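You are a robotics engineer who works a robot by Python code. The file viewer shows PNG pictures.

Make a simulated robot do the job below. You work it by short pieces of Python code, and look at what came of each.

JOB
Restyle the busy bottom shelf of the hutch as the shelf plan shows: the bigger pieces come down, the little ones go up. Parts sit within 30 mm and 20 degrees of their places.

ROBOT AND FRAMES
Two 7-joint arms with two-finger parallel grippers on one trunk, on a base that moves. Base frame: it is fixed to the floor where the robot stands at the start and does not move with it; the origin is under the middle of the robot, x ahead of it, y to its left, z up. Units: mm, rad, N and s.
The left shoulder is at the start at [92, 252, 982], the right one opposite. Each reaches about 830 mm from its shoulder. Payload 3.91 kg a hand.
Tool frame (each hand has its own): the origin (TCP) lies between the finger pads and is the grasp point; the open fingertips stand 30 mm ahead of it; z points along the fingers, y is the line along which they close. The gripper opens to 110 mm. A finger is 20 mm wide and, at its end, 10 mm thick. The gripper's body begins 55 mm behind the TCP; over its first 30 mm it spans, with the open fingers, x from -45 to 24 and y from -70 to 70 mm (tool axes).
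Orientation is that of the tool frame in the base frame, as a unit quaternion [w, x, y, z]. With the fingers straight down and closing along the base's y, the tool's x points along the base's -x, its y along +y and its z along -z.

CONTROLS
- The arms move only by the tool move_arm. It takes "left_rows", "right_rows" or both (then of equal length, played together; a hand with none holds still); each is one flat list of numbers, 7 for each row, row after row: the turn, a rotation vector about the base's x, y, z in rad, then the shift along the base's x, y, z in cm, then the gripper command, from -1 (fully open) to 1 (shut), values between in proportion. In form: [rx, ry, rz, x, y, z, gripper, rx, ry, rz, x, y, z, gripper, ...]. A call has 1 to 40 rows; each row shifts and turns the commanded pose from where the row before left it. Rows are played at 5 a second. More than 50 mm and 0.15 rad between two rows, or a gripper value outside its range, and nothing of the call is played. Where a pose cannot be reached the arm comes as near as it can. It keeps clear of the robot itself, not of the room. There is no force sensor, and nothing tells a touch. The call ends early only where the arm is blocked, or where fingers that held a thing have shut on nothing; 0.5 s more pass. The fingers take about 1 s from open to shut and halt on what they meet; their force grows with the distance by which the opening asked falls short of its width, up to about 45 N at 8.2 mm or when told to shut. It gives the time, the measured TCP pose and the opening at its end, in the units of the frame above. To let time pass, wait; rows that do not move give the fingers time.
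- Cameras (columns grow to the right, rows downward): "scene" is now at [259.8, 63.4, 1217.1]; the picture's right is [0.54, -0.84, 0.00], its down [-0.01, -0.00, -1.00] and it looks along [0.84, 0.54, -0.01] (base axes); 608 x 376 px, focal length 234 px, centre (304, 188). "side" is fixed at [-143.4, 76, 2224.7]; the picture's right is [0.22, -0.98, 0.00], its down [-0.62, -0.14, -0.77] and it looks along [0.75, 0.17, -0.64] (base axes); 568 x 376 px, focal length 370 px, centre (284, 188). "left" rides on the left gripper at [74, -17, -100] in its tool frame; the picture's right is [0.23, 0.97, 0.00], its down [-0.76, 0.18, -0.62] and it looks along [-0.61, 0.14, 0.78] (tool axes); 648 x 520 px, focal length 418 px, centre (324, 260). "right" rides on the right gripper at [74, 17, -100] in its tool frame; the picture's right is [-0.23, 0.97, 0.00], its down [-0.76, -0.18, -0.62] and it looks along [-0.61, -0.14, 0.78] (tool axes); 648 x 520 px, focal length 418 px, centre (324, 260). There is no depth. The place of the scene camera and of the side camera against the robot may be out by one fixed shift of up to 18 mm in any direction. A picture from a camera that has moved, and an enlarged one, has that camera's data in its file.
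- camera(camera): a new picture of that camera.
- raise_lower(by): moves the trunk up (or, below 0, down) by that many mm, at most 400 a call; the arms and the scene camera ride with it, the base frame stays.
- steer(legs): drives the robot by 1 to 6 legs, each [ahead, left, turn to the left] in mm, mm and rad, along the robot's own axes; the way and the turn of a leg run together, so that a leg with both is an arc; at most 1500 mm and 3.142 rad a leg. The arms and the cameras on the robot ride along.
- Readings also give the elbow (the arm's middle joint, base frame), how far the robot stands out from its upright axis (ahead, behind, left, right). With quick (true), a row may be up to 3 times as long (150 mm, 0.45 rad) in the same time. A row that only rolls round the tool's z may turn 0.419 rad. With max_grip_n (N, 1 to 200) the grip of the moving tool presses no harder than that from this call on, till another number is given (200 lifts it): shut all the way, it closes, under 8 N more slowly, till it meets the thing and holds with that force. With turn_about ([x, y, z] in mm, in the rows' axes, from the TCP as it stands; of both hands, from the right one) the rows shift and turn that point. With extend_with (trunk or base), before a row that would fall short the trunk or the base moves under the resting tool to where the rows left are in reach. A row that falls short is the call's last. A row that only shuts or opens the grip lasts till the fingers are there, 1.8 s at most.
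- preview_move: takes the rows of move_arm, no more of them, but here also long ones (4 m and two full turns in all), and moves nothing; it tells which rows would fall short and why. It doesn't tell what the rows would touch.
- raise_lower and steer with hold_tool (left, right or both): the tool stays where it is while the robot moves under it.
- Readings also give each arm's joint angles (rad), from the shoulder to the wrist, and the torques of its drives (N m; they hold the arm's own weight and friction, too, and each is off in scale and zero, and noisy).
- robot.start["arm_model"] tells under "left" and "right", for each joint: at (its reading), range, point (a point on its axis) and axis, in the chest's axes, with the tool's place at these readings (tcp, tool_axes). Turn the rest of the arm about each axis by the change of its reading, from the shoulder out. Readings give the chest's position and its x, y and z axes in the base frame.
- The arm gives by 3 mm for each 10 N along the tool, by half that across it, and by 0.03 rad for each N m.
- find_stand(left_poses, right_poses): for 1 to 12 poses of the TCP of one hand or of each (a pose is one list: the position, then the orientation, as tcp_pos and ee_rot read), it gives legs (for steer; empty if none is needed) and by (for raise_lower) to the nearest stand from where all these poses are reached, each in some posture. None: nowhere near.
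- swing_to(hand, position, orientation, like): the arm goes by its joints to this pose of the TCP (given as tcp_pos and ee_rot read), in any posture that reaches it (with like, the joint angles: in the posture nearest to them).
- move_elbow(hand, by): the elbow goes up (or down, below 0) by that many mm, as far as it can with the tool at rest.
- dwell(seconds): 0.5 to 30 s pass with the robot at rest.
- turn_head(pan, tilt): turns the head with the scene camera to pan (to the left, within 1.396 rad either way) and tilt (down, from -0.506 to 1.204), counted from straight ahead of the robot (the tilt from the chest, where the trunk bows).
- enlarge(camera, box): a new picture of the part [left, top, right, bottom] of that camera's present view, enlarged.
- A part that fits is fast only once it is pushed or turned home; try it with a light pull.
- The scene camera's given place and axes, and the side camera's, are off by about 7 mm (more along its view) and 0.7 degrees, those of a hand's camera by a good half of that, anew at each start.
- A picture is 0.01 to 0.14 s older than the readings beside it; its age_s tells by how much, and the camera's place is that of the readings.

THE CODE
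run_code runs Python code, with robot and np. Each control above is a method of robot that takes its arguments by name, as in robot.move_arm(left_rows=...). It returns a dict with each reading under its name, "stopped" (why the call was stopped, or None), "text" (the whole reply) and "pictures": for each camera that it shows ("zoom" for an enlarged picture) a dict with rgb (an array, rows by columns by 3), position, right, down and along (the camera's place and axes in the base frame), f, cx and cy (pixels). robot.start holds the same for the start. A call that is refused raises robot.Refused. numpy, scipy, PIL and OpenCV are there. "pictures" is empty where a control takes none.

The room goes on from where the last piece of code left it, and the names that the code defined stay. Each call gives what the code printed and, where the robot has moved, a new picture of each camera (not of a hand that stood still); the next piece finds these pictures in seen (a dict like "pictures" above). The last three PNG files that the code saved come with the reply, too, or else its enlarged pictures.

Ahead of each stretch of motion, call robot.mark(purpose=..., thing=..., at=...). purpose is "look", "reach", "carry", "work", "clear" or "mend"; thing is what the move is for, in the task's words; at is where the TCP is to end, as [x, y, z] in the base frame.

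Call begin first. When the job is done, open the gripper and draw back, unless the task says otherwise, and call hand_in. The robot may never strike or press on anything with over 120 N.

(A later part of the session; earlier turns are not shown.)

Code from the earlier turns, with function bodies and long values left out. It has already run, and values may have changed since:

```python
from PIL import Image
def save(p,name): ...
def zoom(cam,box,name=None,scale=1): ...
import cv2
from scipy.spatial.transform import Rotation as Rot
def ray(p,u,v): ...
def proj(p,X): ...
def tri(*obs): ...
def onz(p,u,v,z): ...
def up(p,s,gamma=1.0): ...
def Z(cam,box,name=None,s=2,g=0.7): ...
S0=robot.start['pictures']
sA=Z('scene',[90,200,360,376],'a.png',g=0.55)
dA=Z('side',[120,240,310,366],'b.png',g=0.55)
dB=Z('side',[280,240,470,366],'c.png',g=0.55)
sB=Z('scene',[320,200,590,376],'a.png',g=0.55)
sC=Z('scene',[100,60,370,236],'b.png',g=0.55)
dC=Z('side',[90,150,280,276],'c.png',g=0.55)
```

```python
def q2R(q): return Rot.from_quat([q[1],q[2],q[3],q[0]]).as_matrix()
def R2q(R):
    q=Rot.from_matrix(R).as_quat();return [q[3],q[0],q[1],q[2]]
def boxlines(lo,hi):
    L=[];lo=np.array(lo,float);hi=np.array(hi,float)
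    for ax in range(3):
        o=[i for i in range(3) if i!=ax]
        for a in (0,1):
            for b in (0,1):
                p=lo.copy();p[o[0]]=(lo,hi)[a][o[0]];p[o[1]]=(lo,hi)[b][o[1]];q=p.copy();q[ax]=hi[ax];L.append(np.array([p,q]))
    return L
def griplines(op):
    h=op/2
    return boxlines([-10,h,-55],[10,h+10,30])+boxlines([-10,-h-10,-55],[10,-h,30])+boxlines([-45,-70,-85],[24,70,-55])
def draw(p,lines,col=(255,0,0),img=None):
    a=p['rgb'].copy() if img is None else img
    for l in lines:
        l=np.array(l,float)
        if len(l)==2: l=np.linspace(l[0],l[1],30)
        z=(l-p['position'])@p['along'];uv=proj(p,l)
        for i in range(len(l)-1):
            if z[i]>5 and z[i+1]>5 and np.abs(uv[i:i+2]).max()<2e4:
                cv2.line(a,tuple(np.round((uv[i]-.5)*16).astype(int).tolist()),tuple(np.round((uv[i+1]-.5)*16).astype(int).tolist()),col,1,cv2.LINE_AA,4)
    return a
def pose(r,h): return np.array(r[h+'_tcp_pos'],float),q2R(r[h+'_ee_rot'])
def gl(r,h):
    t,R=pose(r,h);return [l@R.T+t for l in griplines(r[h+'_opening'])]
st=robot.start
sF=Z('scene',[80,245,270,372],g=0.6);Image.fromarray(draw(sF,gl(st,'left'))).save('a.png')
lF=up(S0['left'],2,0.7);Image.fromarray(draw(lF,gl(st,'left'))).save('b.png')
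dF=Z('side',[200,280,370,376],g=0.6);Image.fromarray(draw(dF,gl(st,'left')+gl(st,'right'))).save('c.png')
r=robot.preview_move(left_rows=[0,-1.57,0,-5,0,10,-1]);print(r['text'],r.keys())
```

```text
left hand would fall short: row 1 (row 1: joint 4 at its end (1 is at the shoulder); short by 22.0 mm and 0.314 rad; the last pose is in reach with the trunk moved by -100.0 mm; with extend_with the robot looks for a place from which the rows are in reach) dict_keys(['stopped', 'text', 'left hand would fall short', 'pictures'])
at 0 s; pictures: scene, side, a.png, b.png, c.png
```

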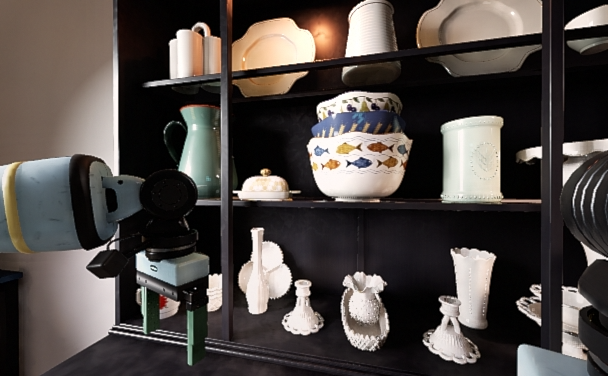

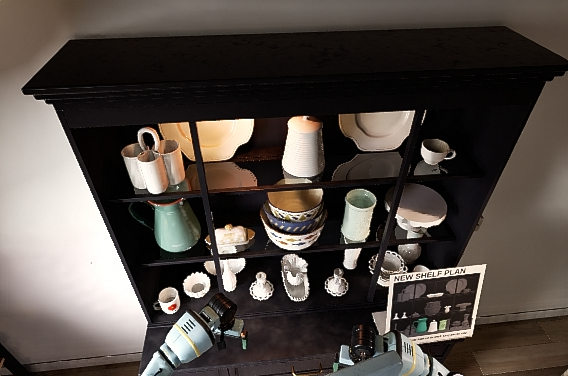

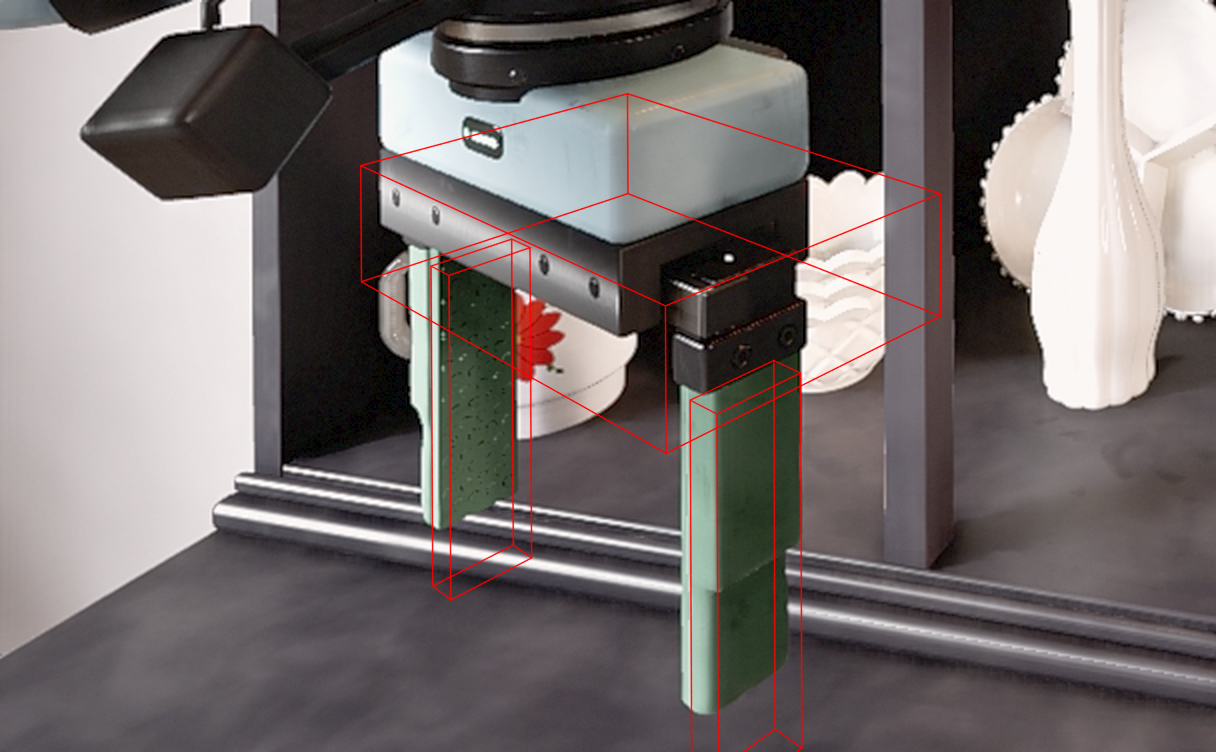

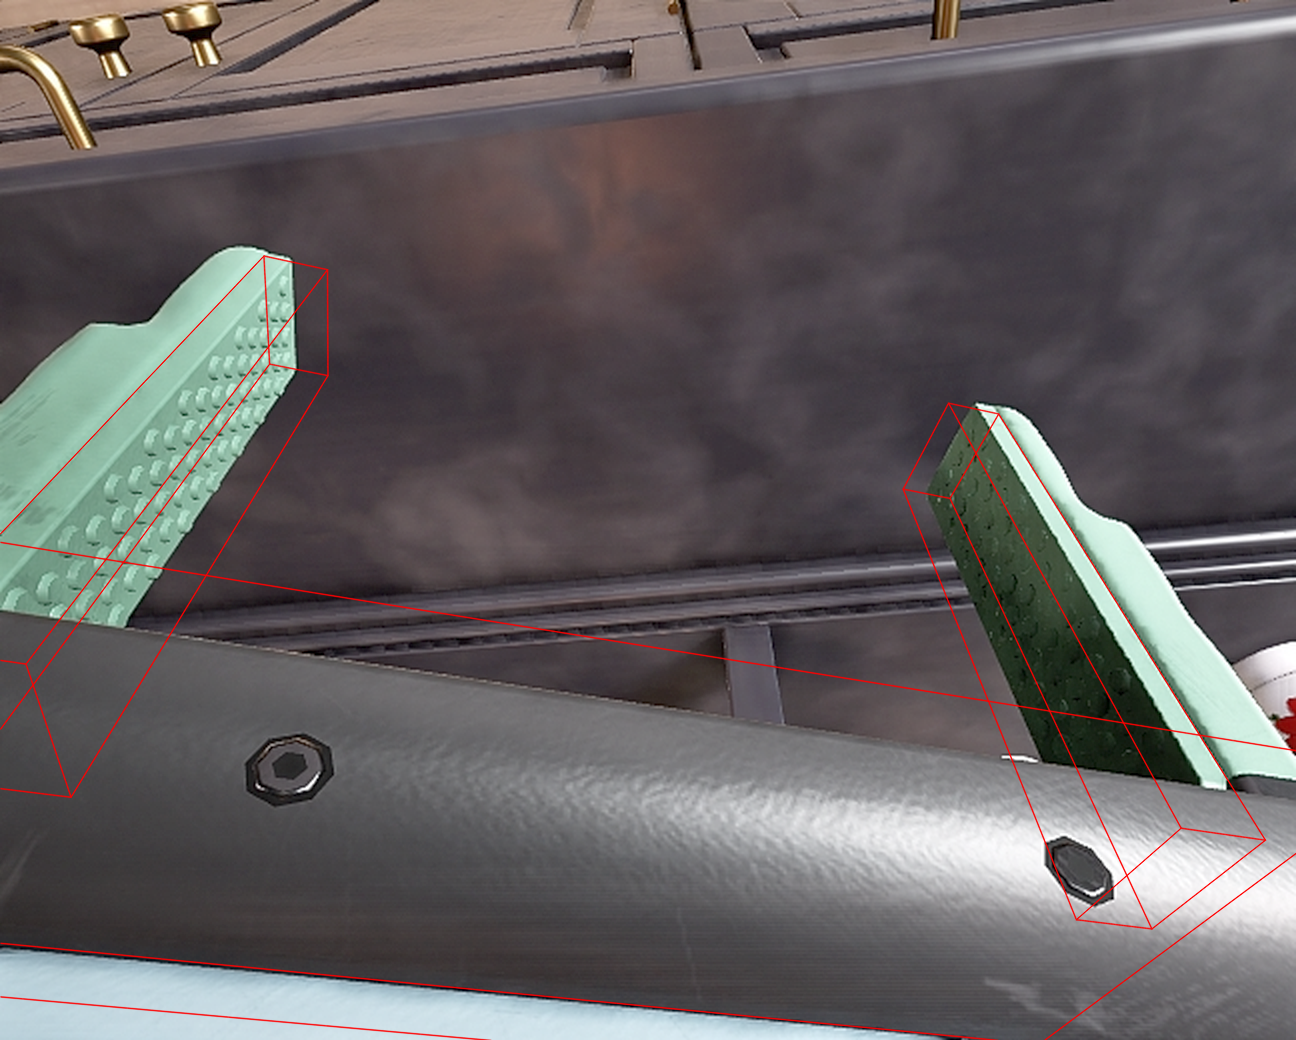

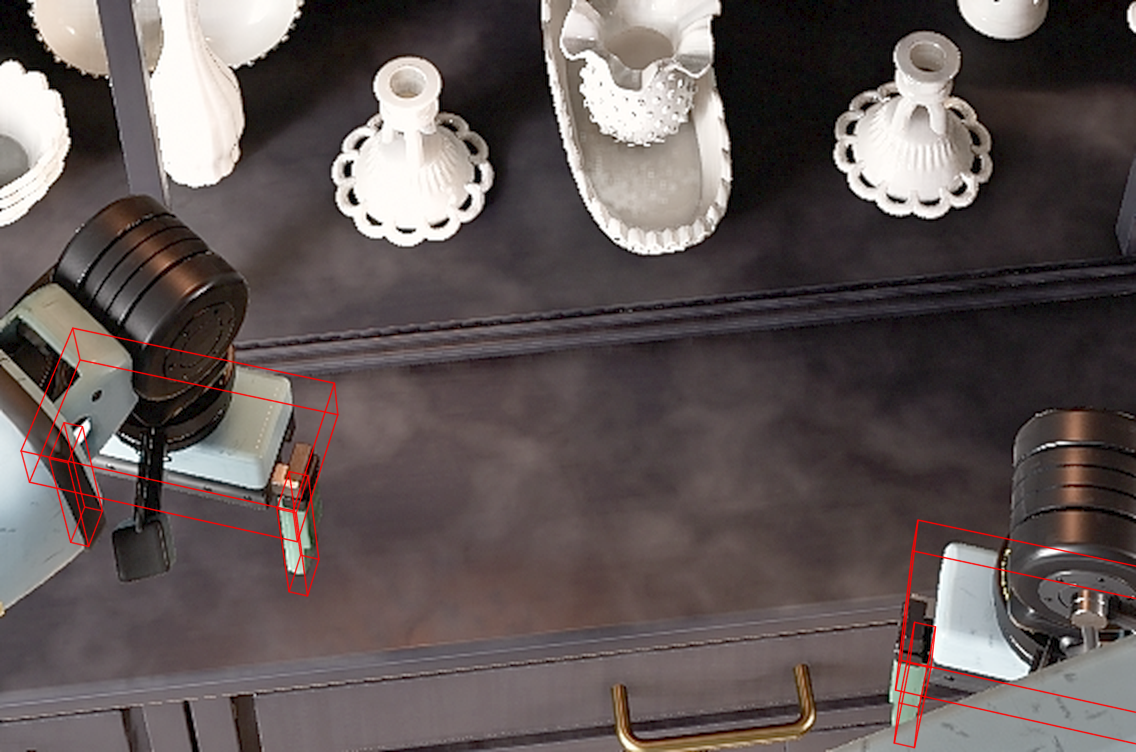

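```python
from scipy.optimize import least_squares
AM=st['arm_model']
def rv(v): return cv2.Rodrigues(np.array(v,float))[0]
def lg(R): return Rot.from_matrix(R).as_rotvec()
class Arm:
    def __init__(s,m):
        s.at=np.array(m['at']);s.rng=np.array(m['range']);s.pt=np.array(m['point']);s.ax=np.array(m['axis']);s.ax/=np.linalg.norm(s.ax,axis=1)[:,None]
        s.tcp=np.array(m['tcp']);U,_,V=np.linalg.svd(np.array(m['tool_axes']).T);s.R=U@V
    def fk(s,q,ch):
        t,R=ch[0].copy(),ch[1].copy();P=[];A=[]
        for i in range(7):
            P.append(R@s.pt[i]+t);A.append(R@s.ax[i])
            Ri=rv(s.ax[i]*(q[i]-s.at[i]));t=t+R@(s.pt[i]-Ri@s.pt[i]);R=R@Ri
        return R@s.tcp+t,R@s.R,np.array(P),np.array(A)
    def ik(s,p,R,ch,q0,it=60,mid=0.0):
        q=np.array(q0,float)
        for k in range(it):
            t,Rc,P,A=s.fk(q,ch)
            e=np.r_[(p-t)/300,lg(R@Rc.T)]
            if np.linalg.norm(e)<1e-4 and (mid==0 or k>20):break
            J=np.vstack([np.cross(A,t-P).T/300,A.T])
            w=np.ones(7)
            for _ in range(3):
                Jw=J*w;Ji=Jw.T@np.linalg.inv(Jw@Jw.T+1e-4*np.eye(6));dq=Ji@e
                if mid and k<20:
                    c=s.rng.mean(1);h=(s.rng[:,1]-s.rng[:,0])/2
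                    dq+=w*((np.eye(7)-Ji@Jw)@(-mid*((q-c)/h)**3))
                bad=((q<=s.rng[:,0]+1e-6)&(dq<0))|((q>=s.rng[:,1]-1e-6)&(dq>0))
                if not (bad&(w>0)).any():break
                w[bad]=0
            m=np.abs(dq).max()
            if m>0.3:dq*=0.3/m
            q=np.clip(q+dq,s.rng[:,0],s.rng[:,1])
        return q,np.linalg.norm(e)
    def margin(s,q): return np.minimum(q-s.rng[:,0],s.rng[:,1]-q)
ARM={h:Arm(AM[h]) for h in ('left','right')}
def chest(r):
    U,_,V=np.linalg.svd(np.array(r['chest axes']).T);return np.array(r['chest position'],float),U@V
for h in ARM:
    t,R,P,A=ARM[h].fk(st[h+'_joint angles'],chest(st));print(h,t,'\n',R,'\n',P)
    t,R,P,A=ARM[h].fk(np.zeros(7),(np.zeros(3),np.eye(3)));print('zero',t,'\n',R,'\n',np.c_[P,A])
for h in ('left','right'):
    t,R=pose(st,h);p=S0[h];print(h,R.T@(p['position']-t),R.T@p['right'],R.T@p['down'],R.T@p['along'])
print(onz(dF,0,700,856),onz(dF,890,612,856),onz(dB,1103,590,856),onz(dB,548,435,856),onz(dB,815,620,856),onz(dB,1136,582,856))
```

```text
left [440.308 405.081 999.515] 
 [[-1.    -0.001  0.   ]
 [-0.001  1.    -0.   ]
 [-0.    -0.    -1.   ]] 
 [[  92.03   181.     981.14 ]
 [  92.03   251.     981.14 ]
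 [ 104.769  337.93  1028.462]
 [ 162.809  533.018 1145.825]
 [ 259.371  507.688 1170.347]
 [ 440.291  405.105 1189.495]
 [ 440.26   405.069 1134.475]]
zero [  20.096  252.089 -829.976] 
 [[-1. -0. -0.]
 [-0.  1.  0.]
 [ 0.  0. -1.]] 
 [[  20.     182.       0.       0.      -1.       0.   ]
 [  20.     252.       0.       1.       0.       0.   ]
 [  19.956  252.013  -99.793   -0.      -0.       1.   ]
 [  50.042  252.022 -332.809    0.      -1.      -0.   ]
 [  20.062  252.002 -431.137    0.      -0.       1.   ]
 [  20.109  252.041 -639.996    0.      -1.      -0.   ]
 [  20.079  252.013 -695.016    0.      -0.       1.   ]]
right [431.464 -31.589 999.639] 
 [[-1.    -0.     0.001]
 [-0.     1.    -0.002]
 [-0.001 -0.002 -1.   ]] 
 [[  92.03  -183.     981.14 ]
 [  92.03  -253.     981.14 ]
 [ 187.455 -276.988  998.106]
 [ 414.162 -306.854 1051.706]
 [ 439.37  -220.217 1100.94 ]
 [ 431.314  -31.266 1189.7  ]
 [ 431.339  -31.359 1134.679]]
zero [  19.814 -252.016 -830.07 ] 
 [[-1. -0. -0.]
 [-0.  1.  0.]
 [ 0.  0. -1.]] 
 [[  20.    -182.       0.       0.      -1.       0.   ]
 [  20.    -252.       0.      -1.       0.      -0.   ]
 [  19.976 -251.963  -99.846   -0.       0.      -1.   ]
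 [  49.927 -252.053 -332.792    0.      -1.      -0.   ]
 [  19.893 -251.97  -431.094   -0.       0.      -1.   ]
 [  19.831 -251.975 -640.009    0.      -1.      -0.   ]
 [  19.832 -252.005 -695.03    -0.       0.      -1.   ]]
left [  73.9  -16.4 -102.5] [ 0.229  0.974 -0.001] [-0.761  0.178 -0.624] [-0.607  0.143  0.782]
right [  76.2     16.9   -100.053] [-0.227  0.974  0.001] [-0.762 -0.177 -0.622] [-0.606 -0.142  0.783]
[389.253 510.812 856.   ] [545.032  42.507 856.   ] [ 721.082 -447.891  856.   ] [755.298 -90.84  856.   ] [ 658.781 -264.121  856.   ] [ 731.624 -469.697  856.   ]
at 0 s; pictures: none, as the robot has not moved
```

```python
robot.mark(purpose='reach',thing='green pitcher',at=[690,655,1380])
r=robot.raise_lower(by=260);print(r['text']);cur=r
```

```text
time: 3.8
left_tcp_pos: [441.0, 405.4, 1259.2]
left_ee_rot: [-0.001, -0.001, 1.0, 0.0]
left_opening: 110.1
left_joint angles: [-0.26, 2.316, 0.51, 1.574, 2.231, -1.513, 0.342]
left_joint torques: [17.66, 6.22, 6.5, -4.88, 0.16, 0.09, 0.01]
left_elbow: [142.9, 487.3, 1447.8]
right_tcp_pos: [432.6, -29.9, 1256.9]
right_ee_rot: [0.0, 0.001, 1.0, 0.0]
right_opening: 109.9
right_joint angles: [1.958, 0.216, -1.218, 1.485, -1.395, 1.976, -1.801]
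right_joint torques: [19.24, 0.33, 6.47, -2.25, -0.11, 0.3, 0.0]
right_elbow: [338.6, -296.5, 1323.4]
trunk travel left (down, up): [-500.0, 14.0]
robot x, y, heading: [-3.6, -0.7, 0.001]
stands out: [488.0, 280.0, 565.0, 368.0]
chest position: [-3.4, -0.9, 1251.2]
chest axes: [[0.9821, -0.0001, -0.1885], [0.0001, 1.0, -0.0001], [0.1885, 0.0001, 0.9821]]
head pan, tilt: [0.576, 0.009]
at 4 s; pictures: scene, right, left, side
```

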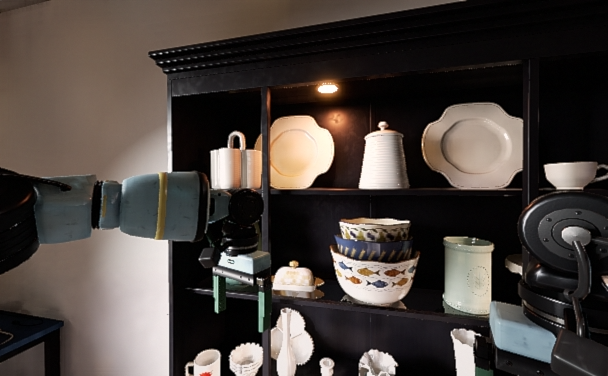

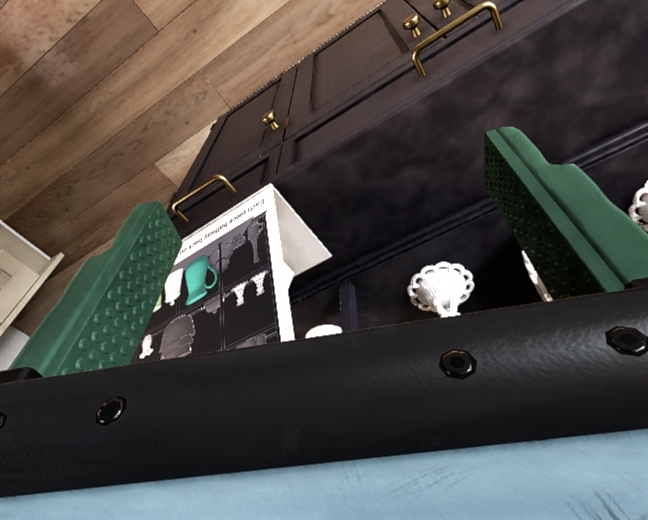

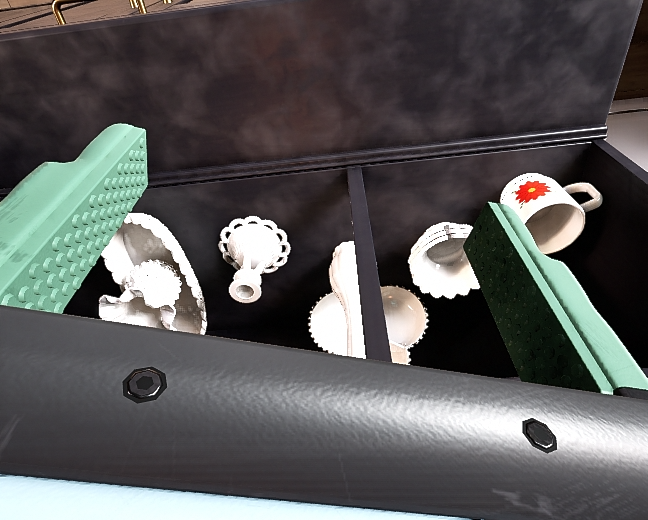

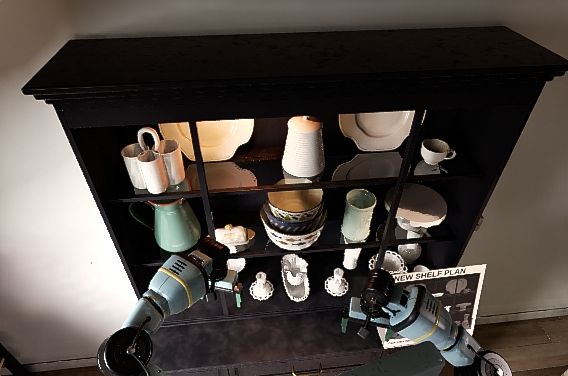

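```python
S1=dict(seen);r1=cur
print({k:v for k,v in S1['scene'].items() if k!='rgb'})
rP=Z('right',[140,175,340,335],g=0.7);Image.fromarray(rP['rgb'][::-1,::-1]).save('a.png')
s1J=Z('scene',[315,110,455,200],'b.png',g=0.8)
s1A=Z('scene',[140,40,608,376],'c.png',s=2.5,g=0.5)
```

```text
{'position': array([ 129.4,   63.5, 1501.7]), 'right': array([ 0.545, -0.839, -0.   ]), 'down': array([-0.008, -0.005, -1.   ]), 'along': array([ 0.839,  0.545, -0.009]), 'f': 233.7, 'cx': 304.0, 'cy': 188.0, 'age_s': 0.101}
at 4 s; pictures: a.png, b.png, c.png
```

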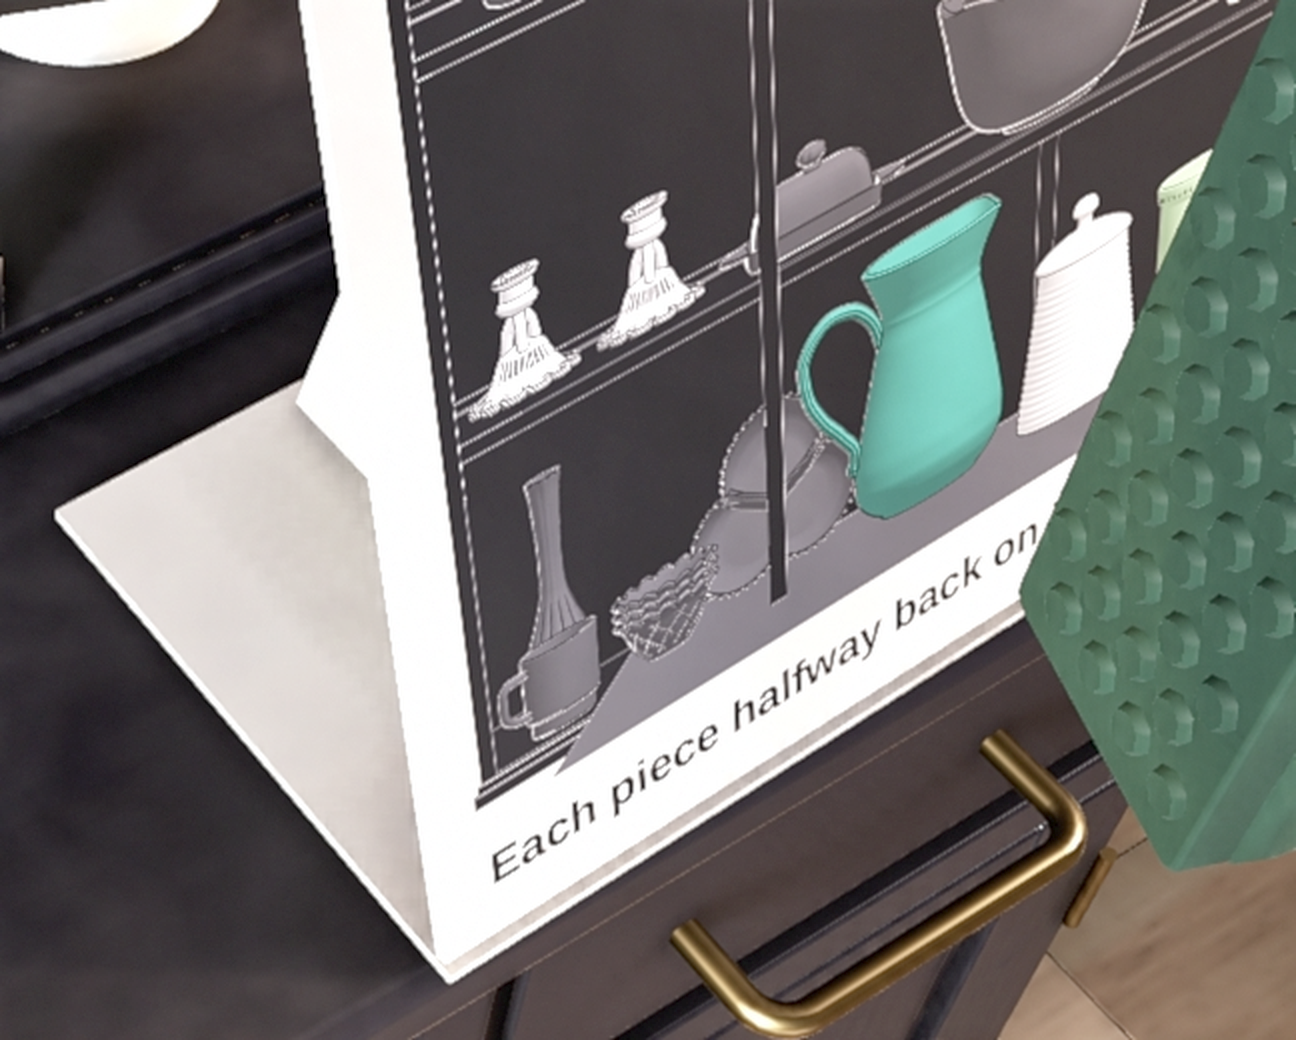

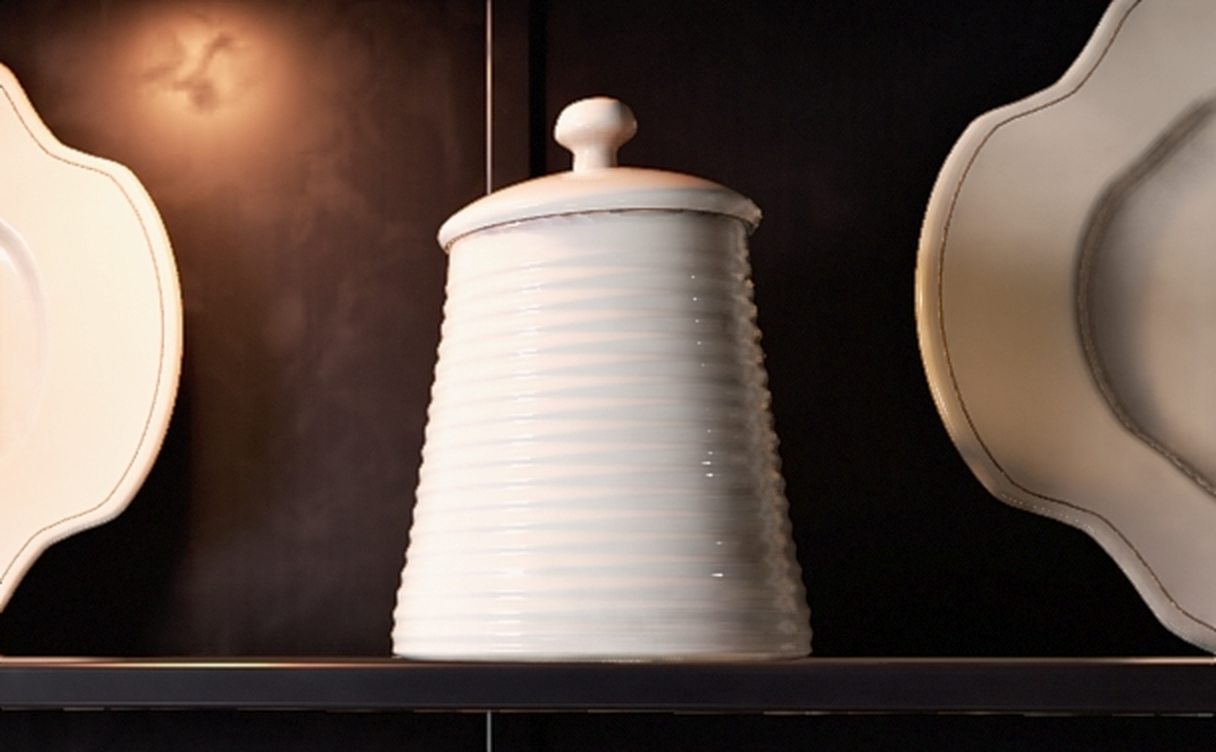

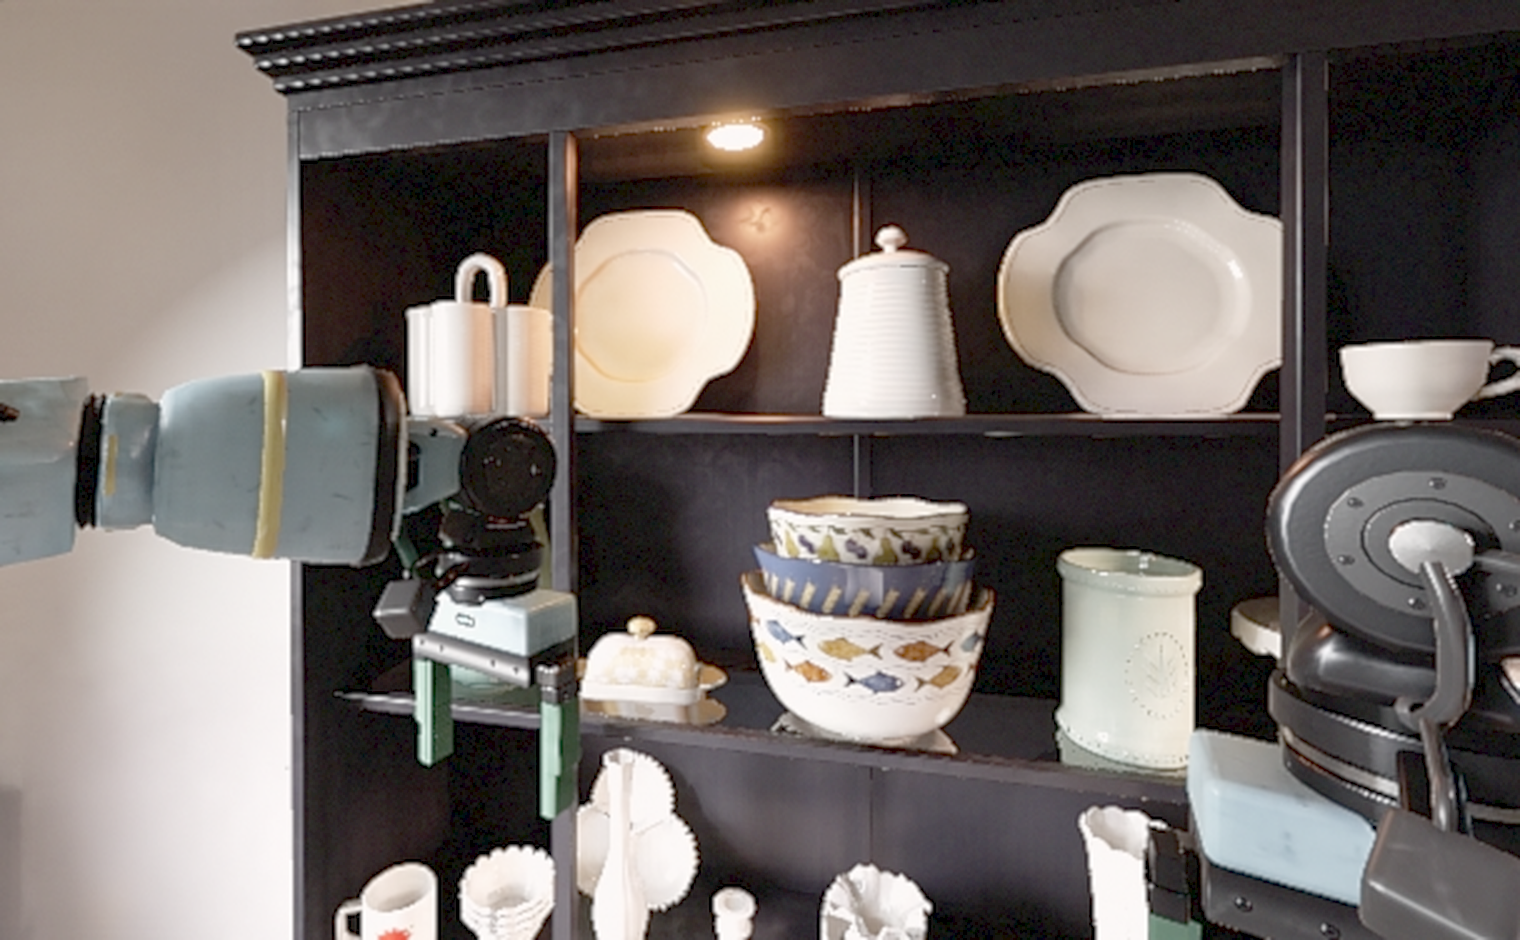

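```python
l1A=Z('left',[90,140,390,380],'a.png',g=0.8)
l1B=Z('left',[340,60,648,307],'b.png',g=0.6)
r1A=Z('right',[240,0,648,328],'c.png',g=0.55)
```

```text
at 4 s; pictures: a.png, b.png, c.png
```

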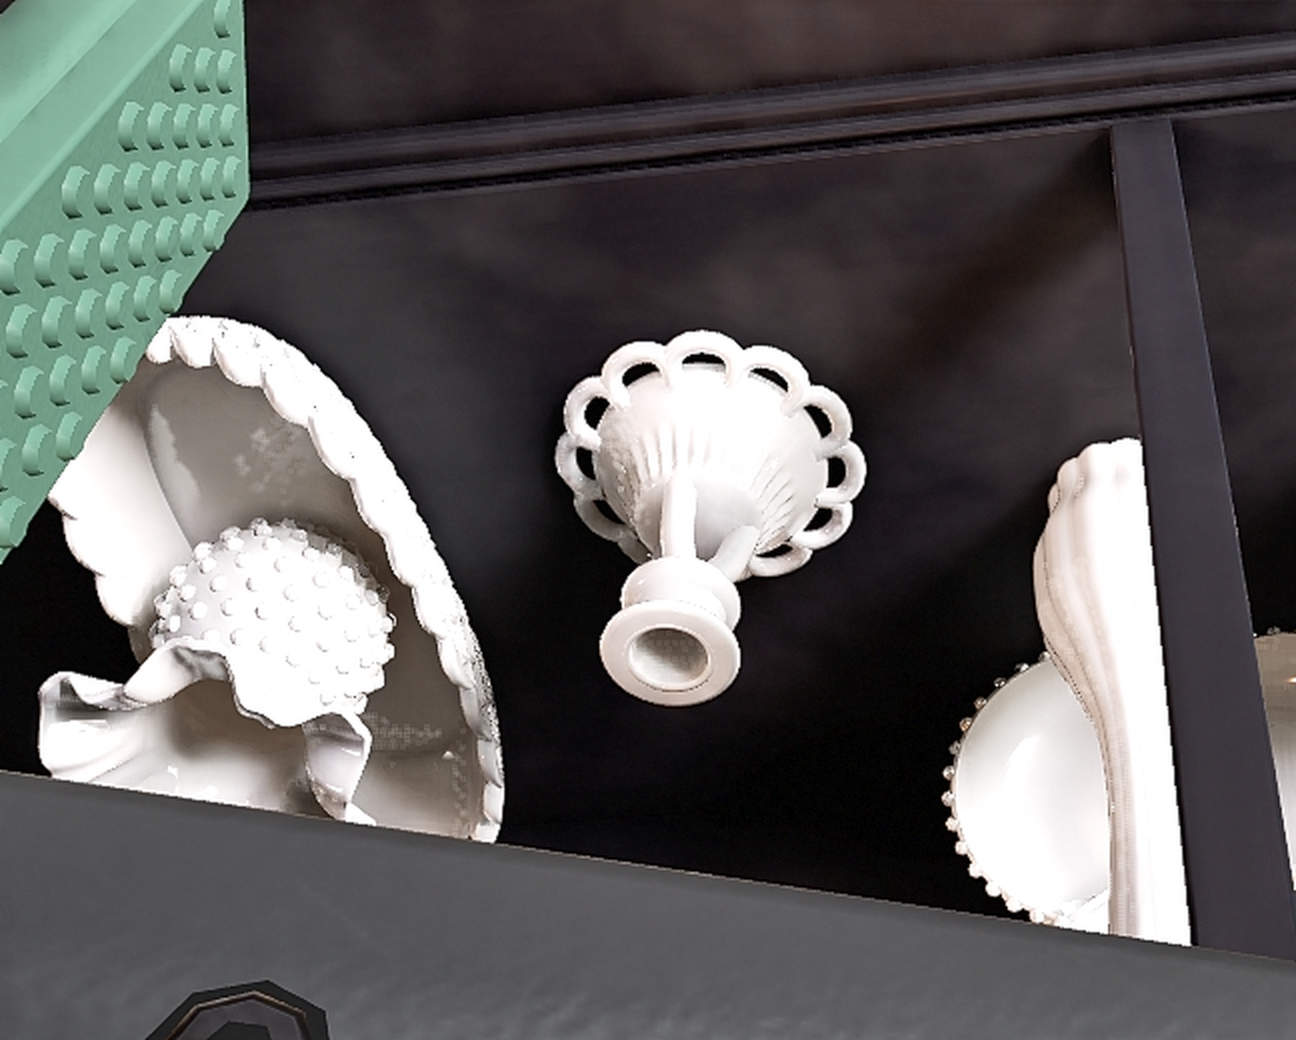

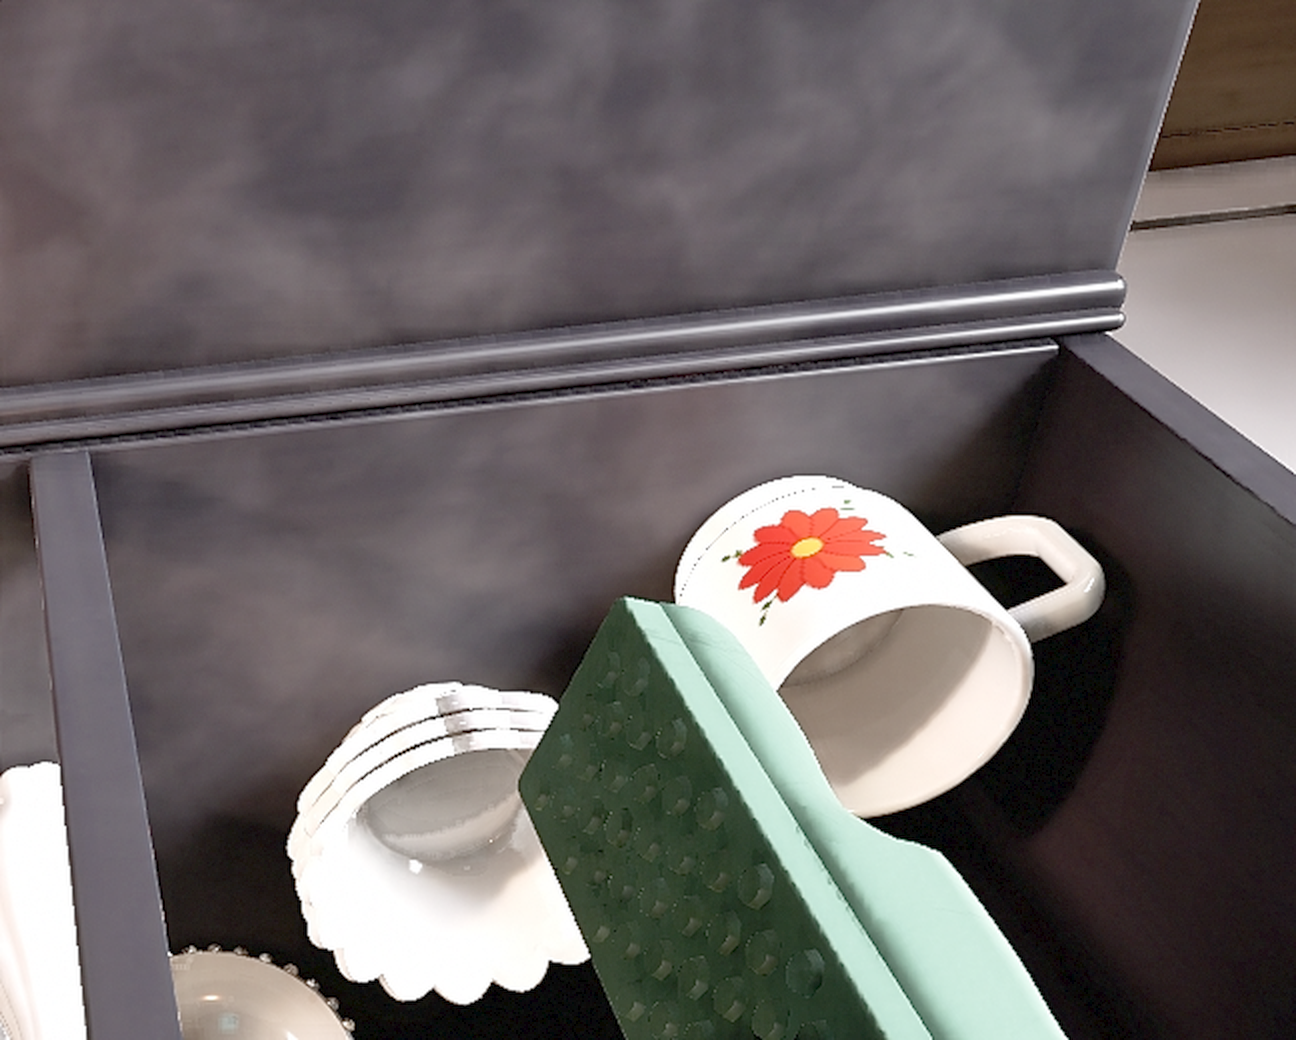

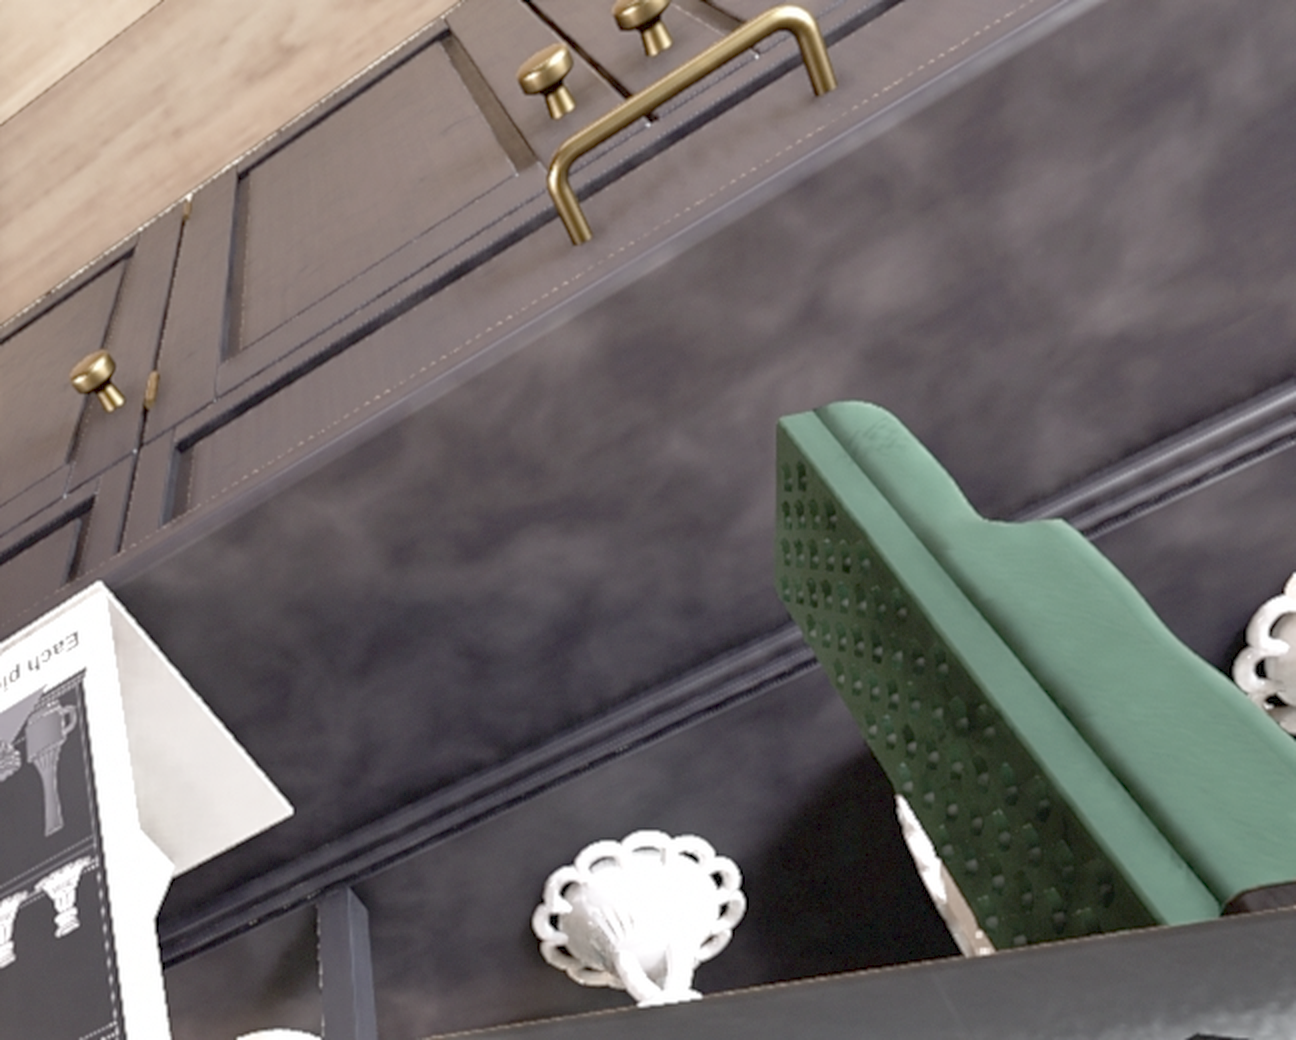

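```python
s1B=Z('scene',[170,255,365,376],'a.png',g=0.7)
d1A=Z('side',[200,255,383,376],'b.png',g=0.6)
rF=up(S0['right'],2,0.7);save(rF,'c.png')
```

```text
at 4 s; pictures: a.png, b.png, c.png
```

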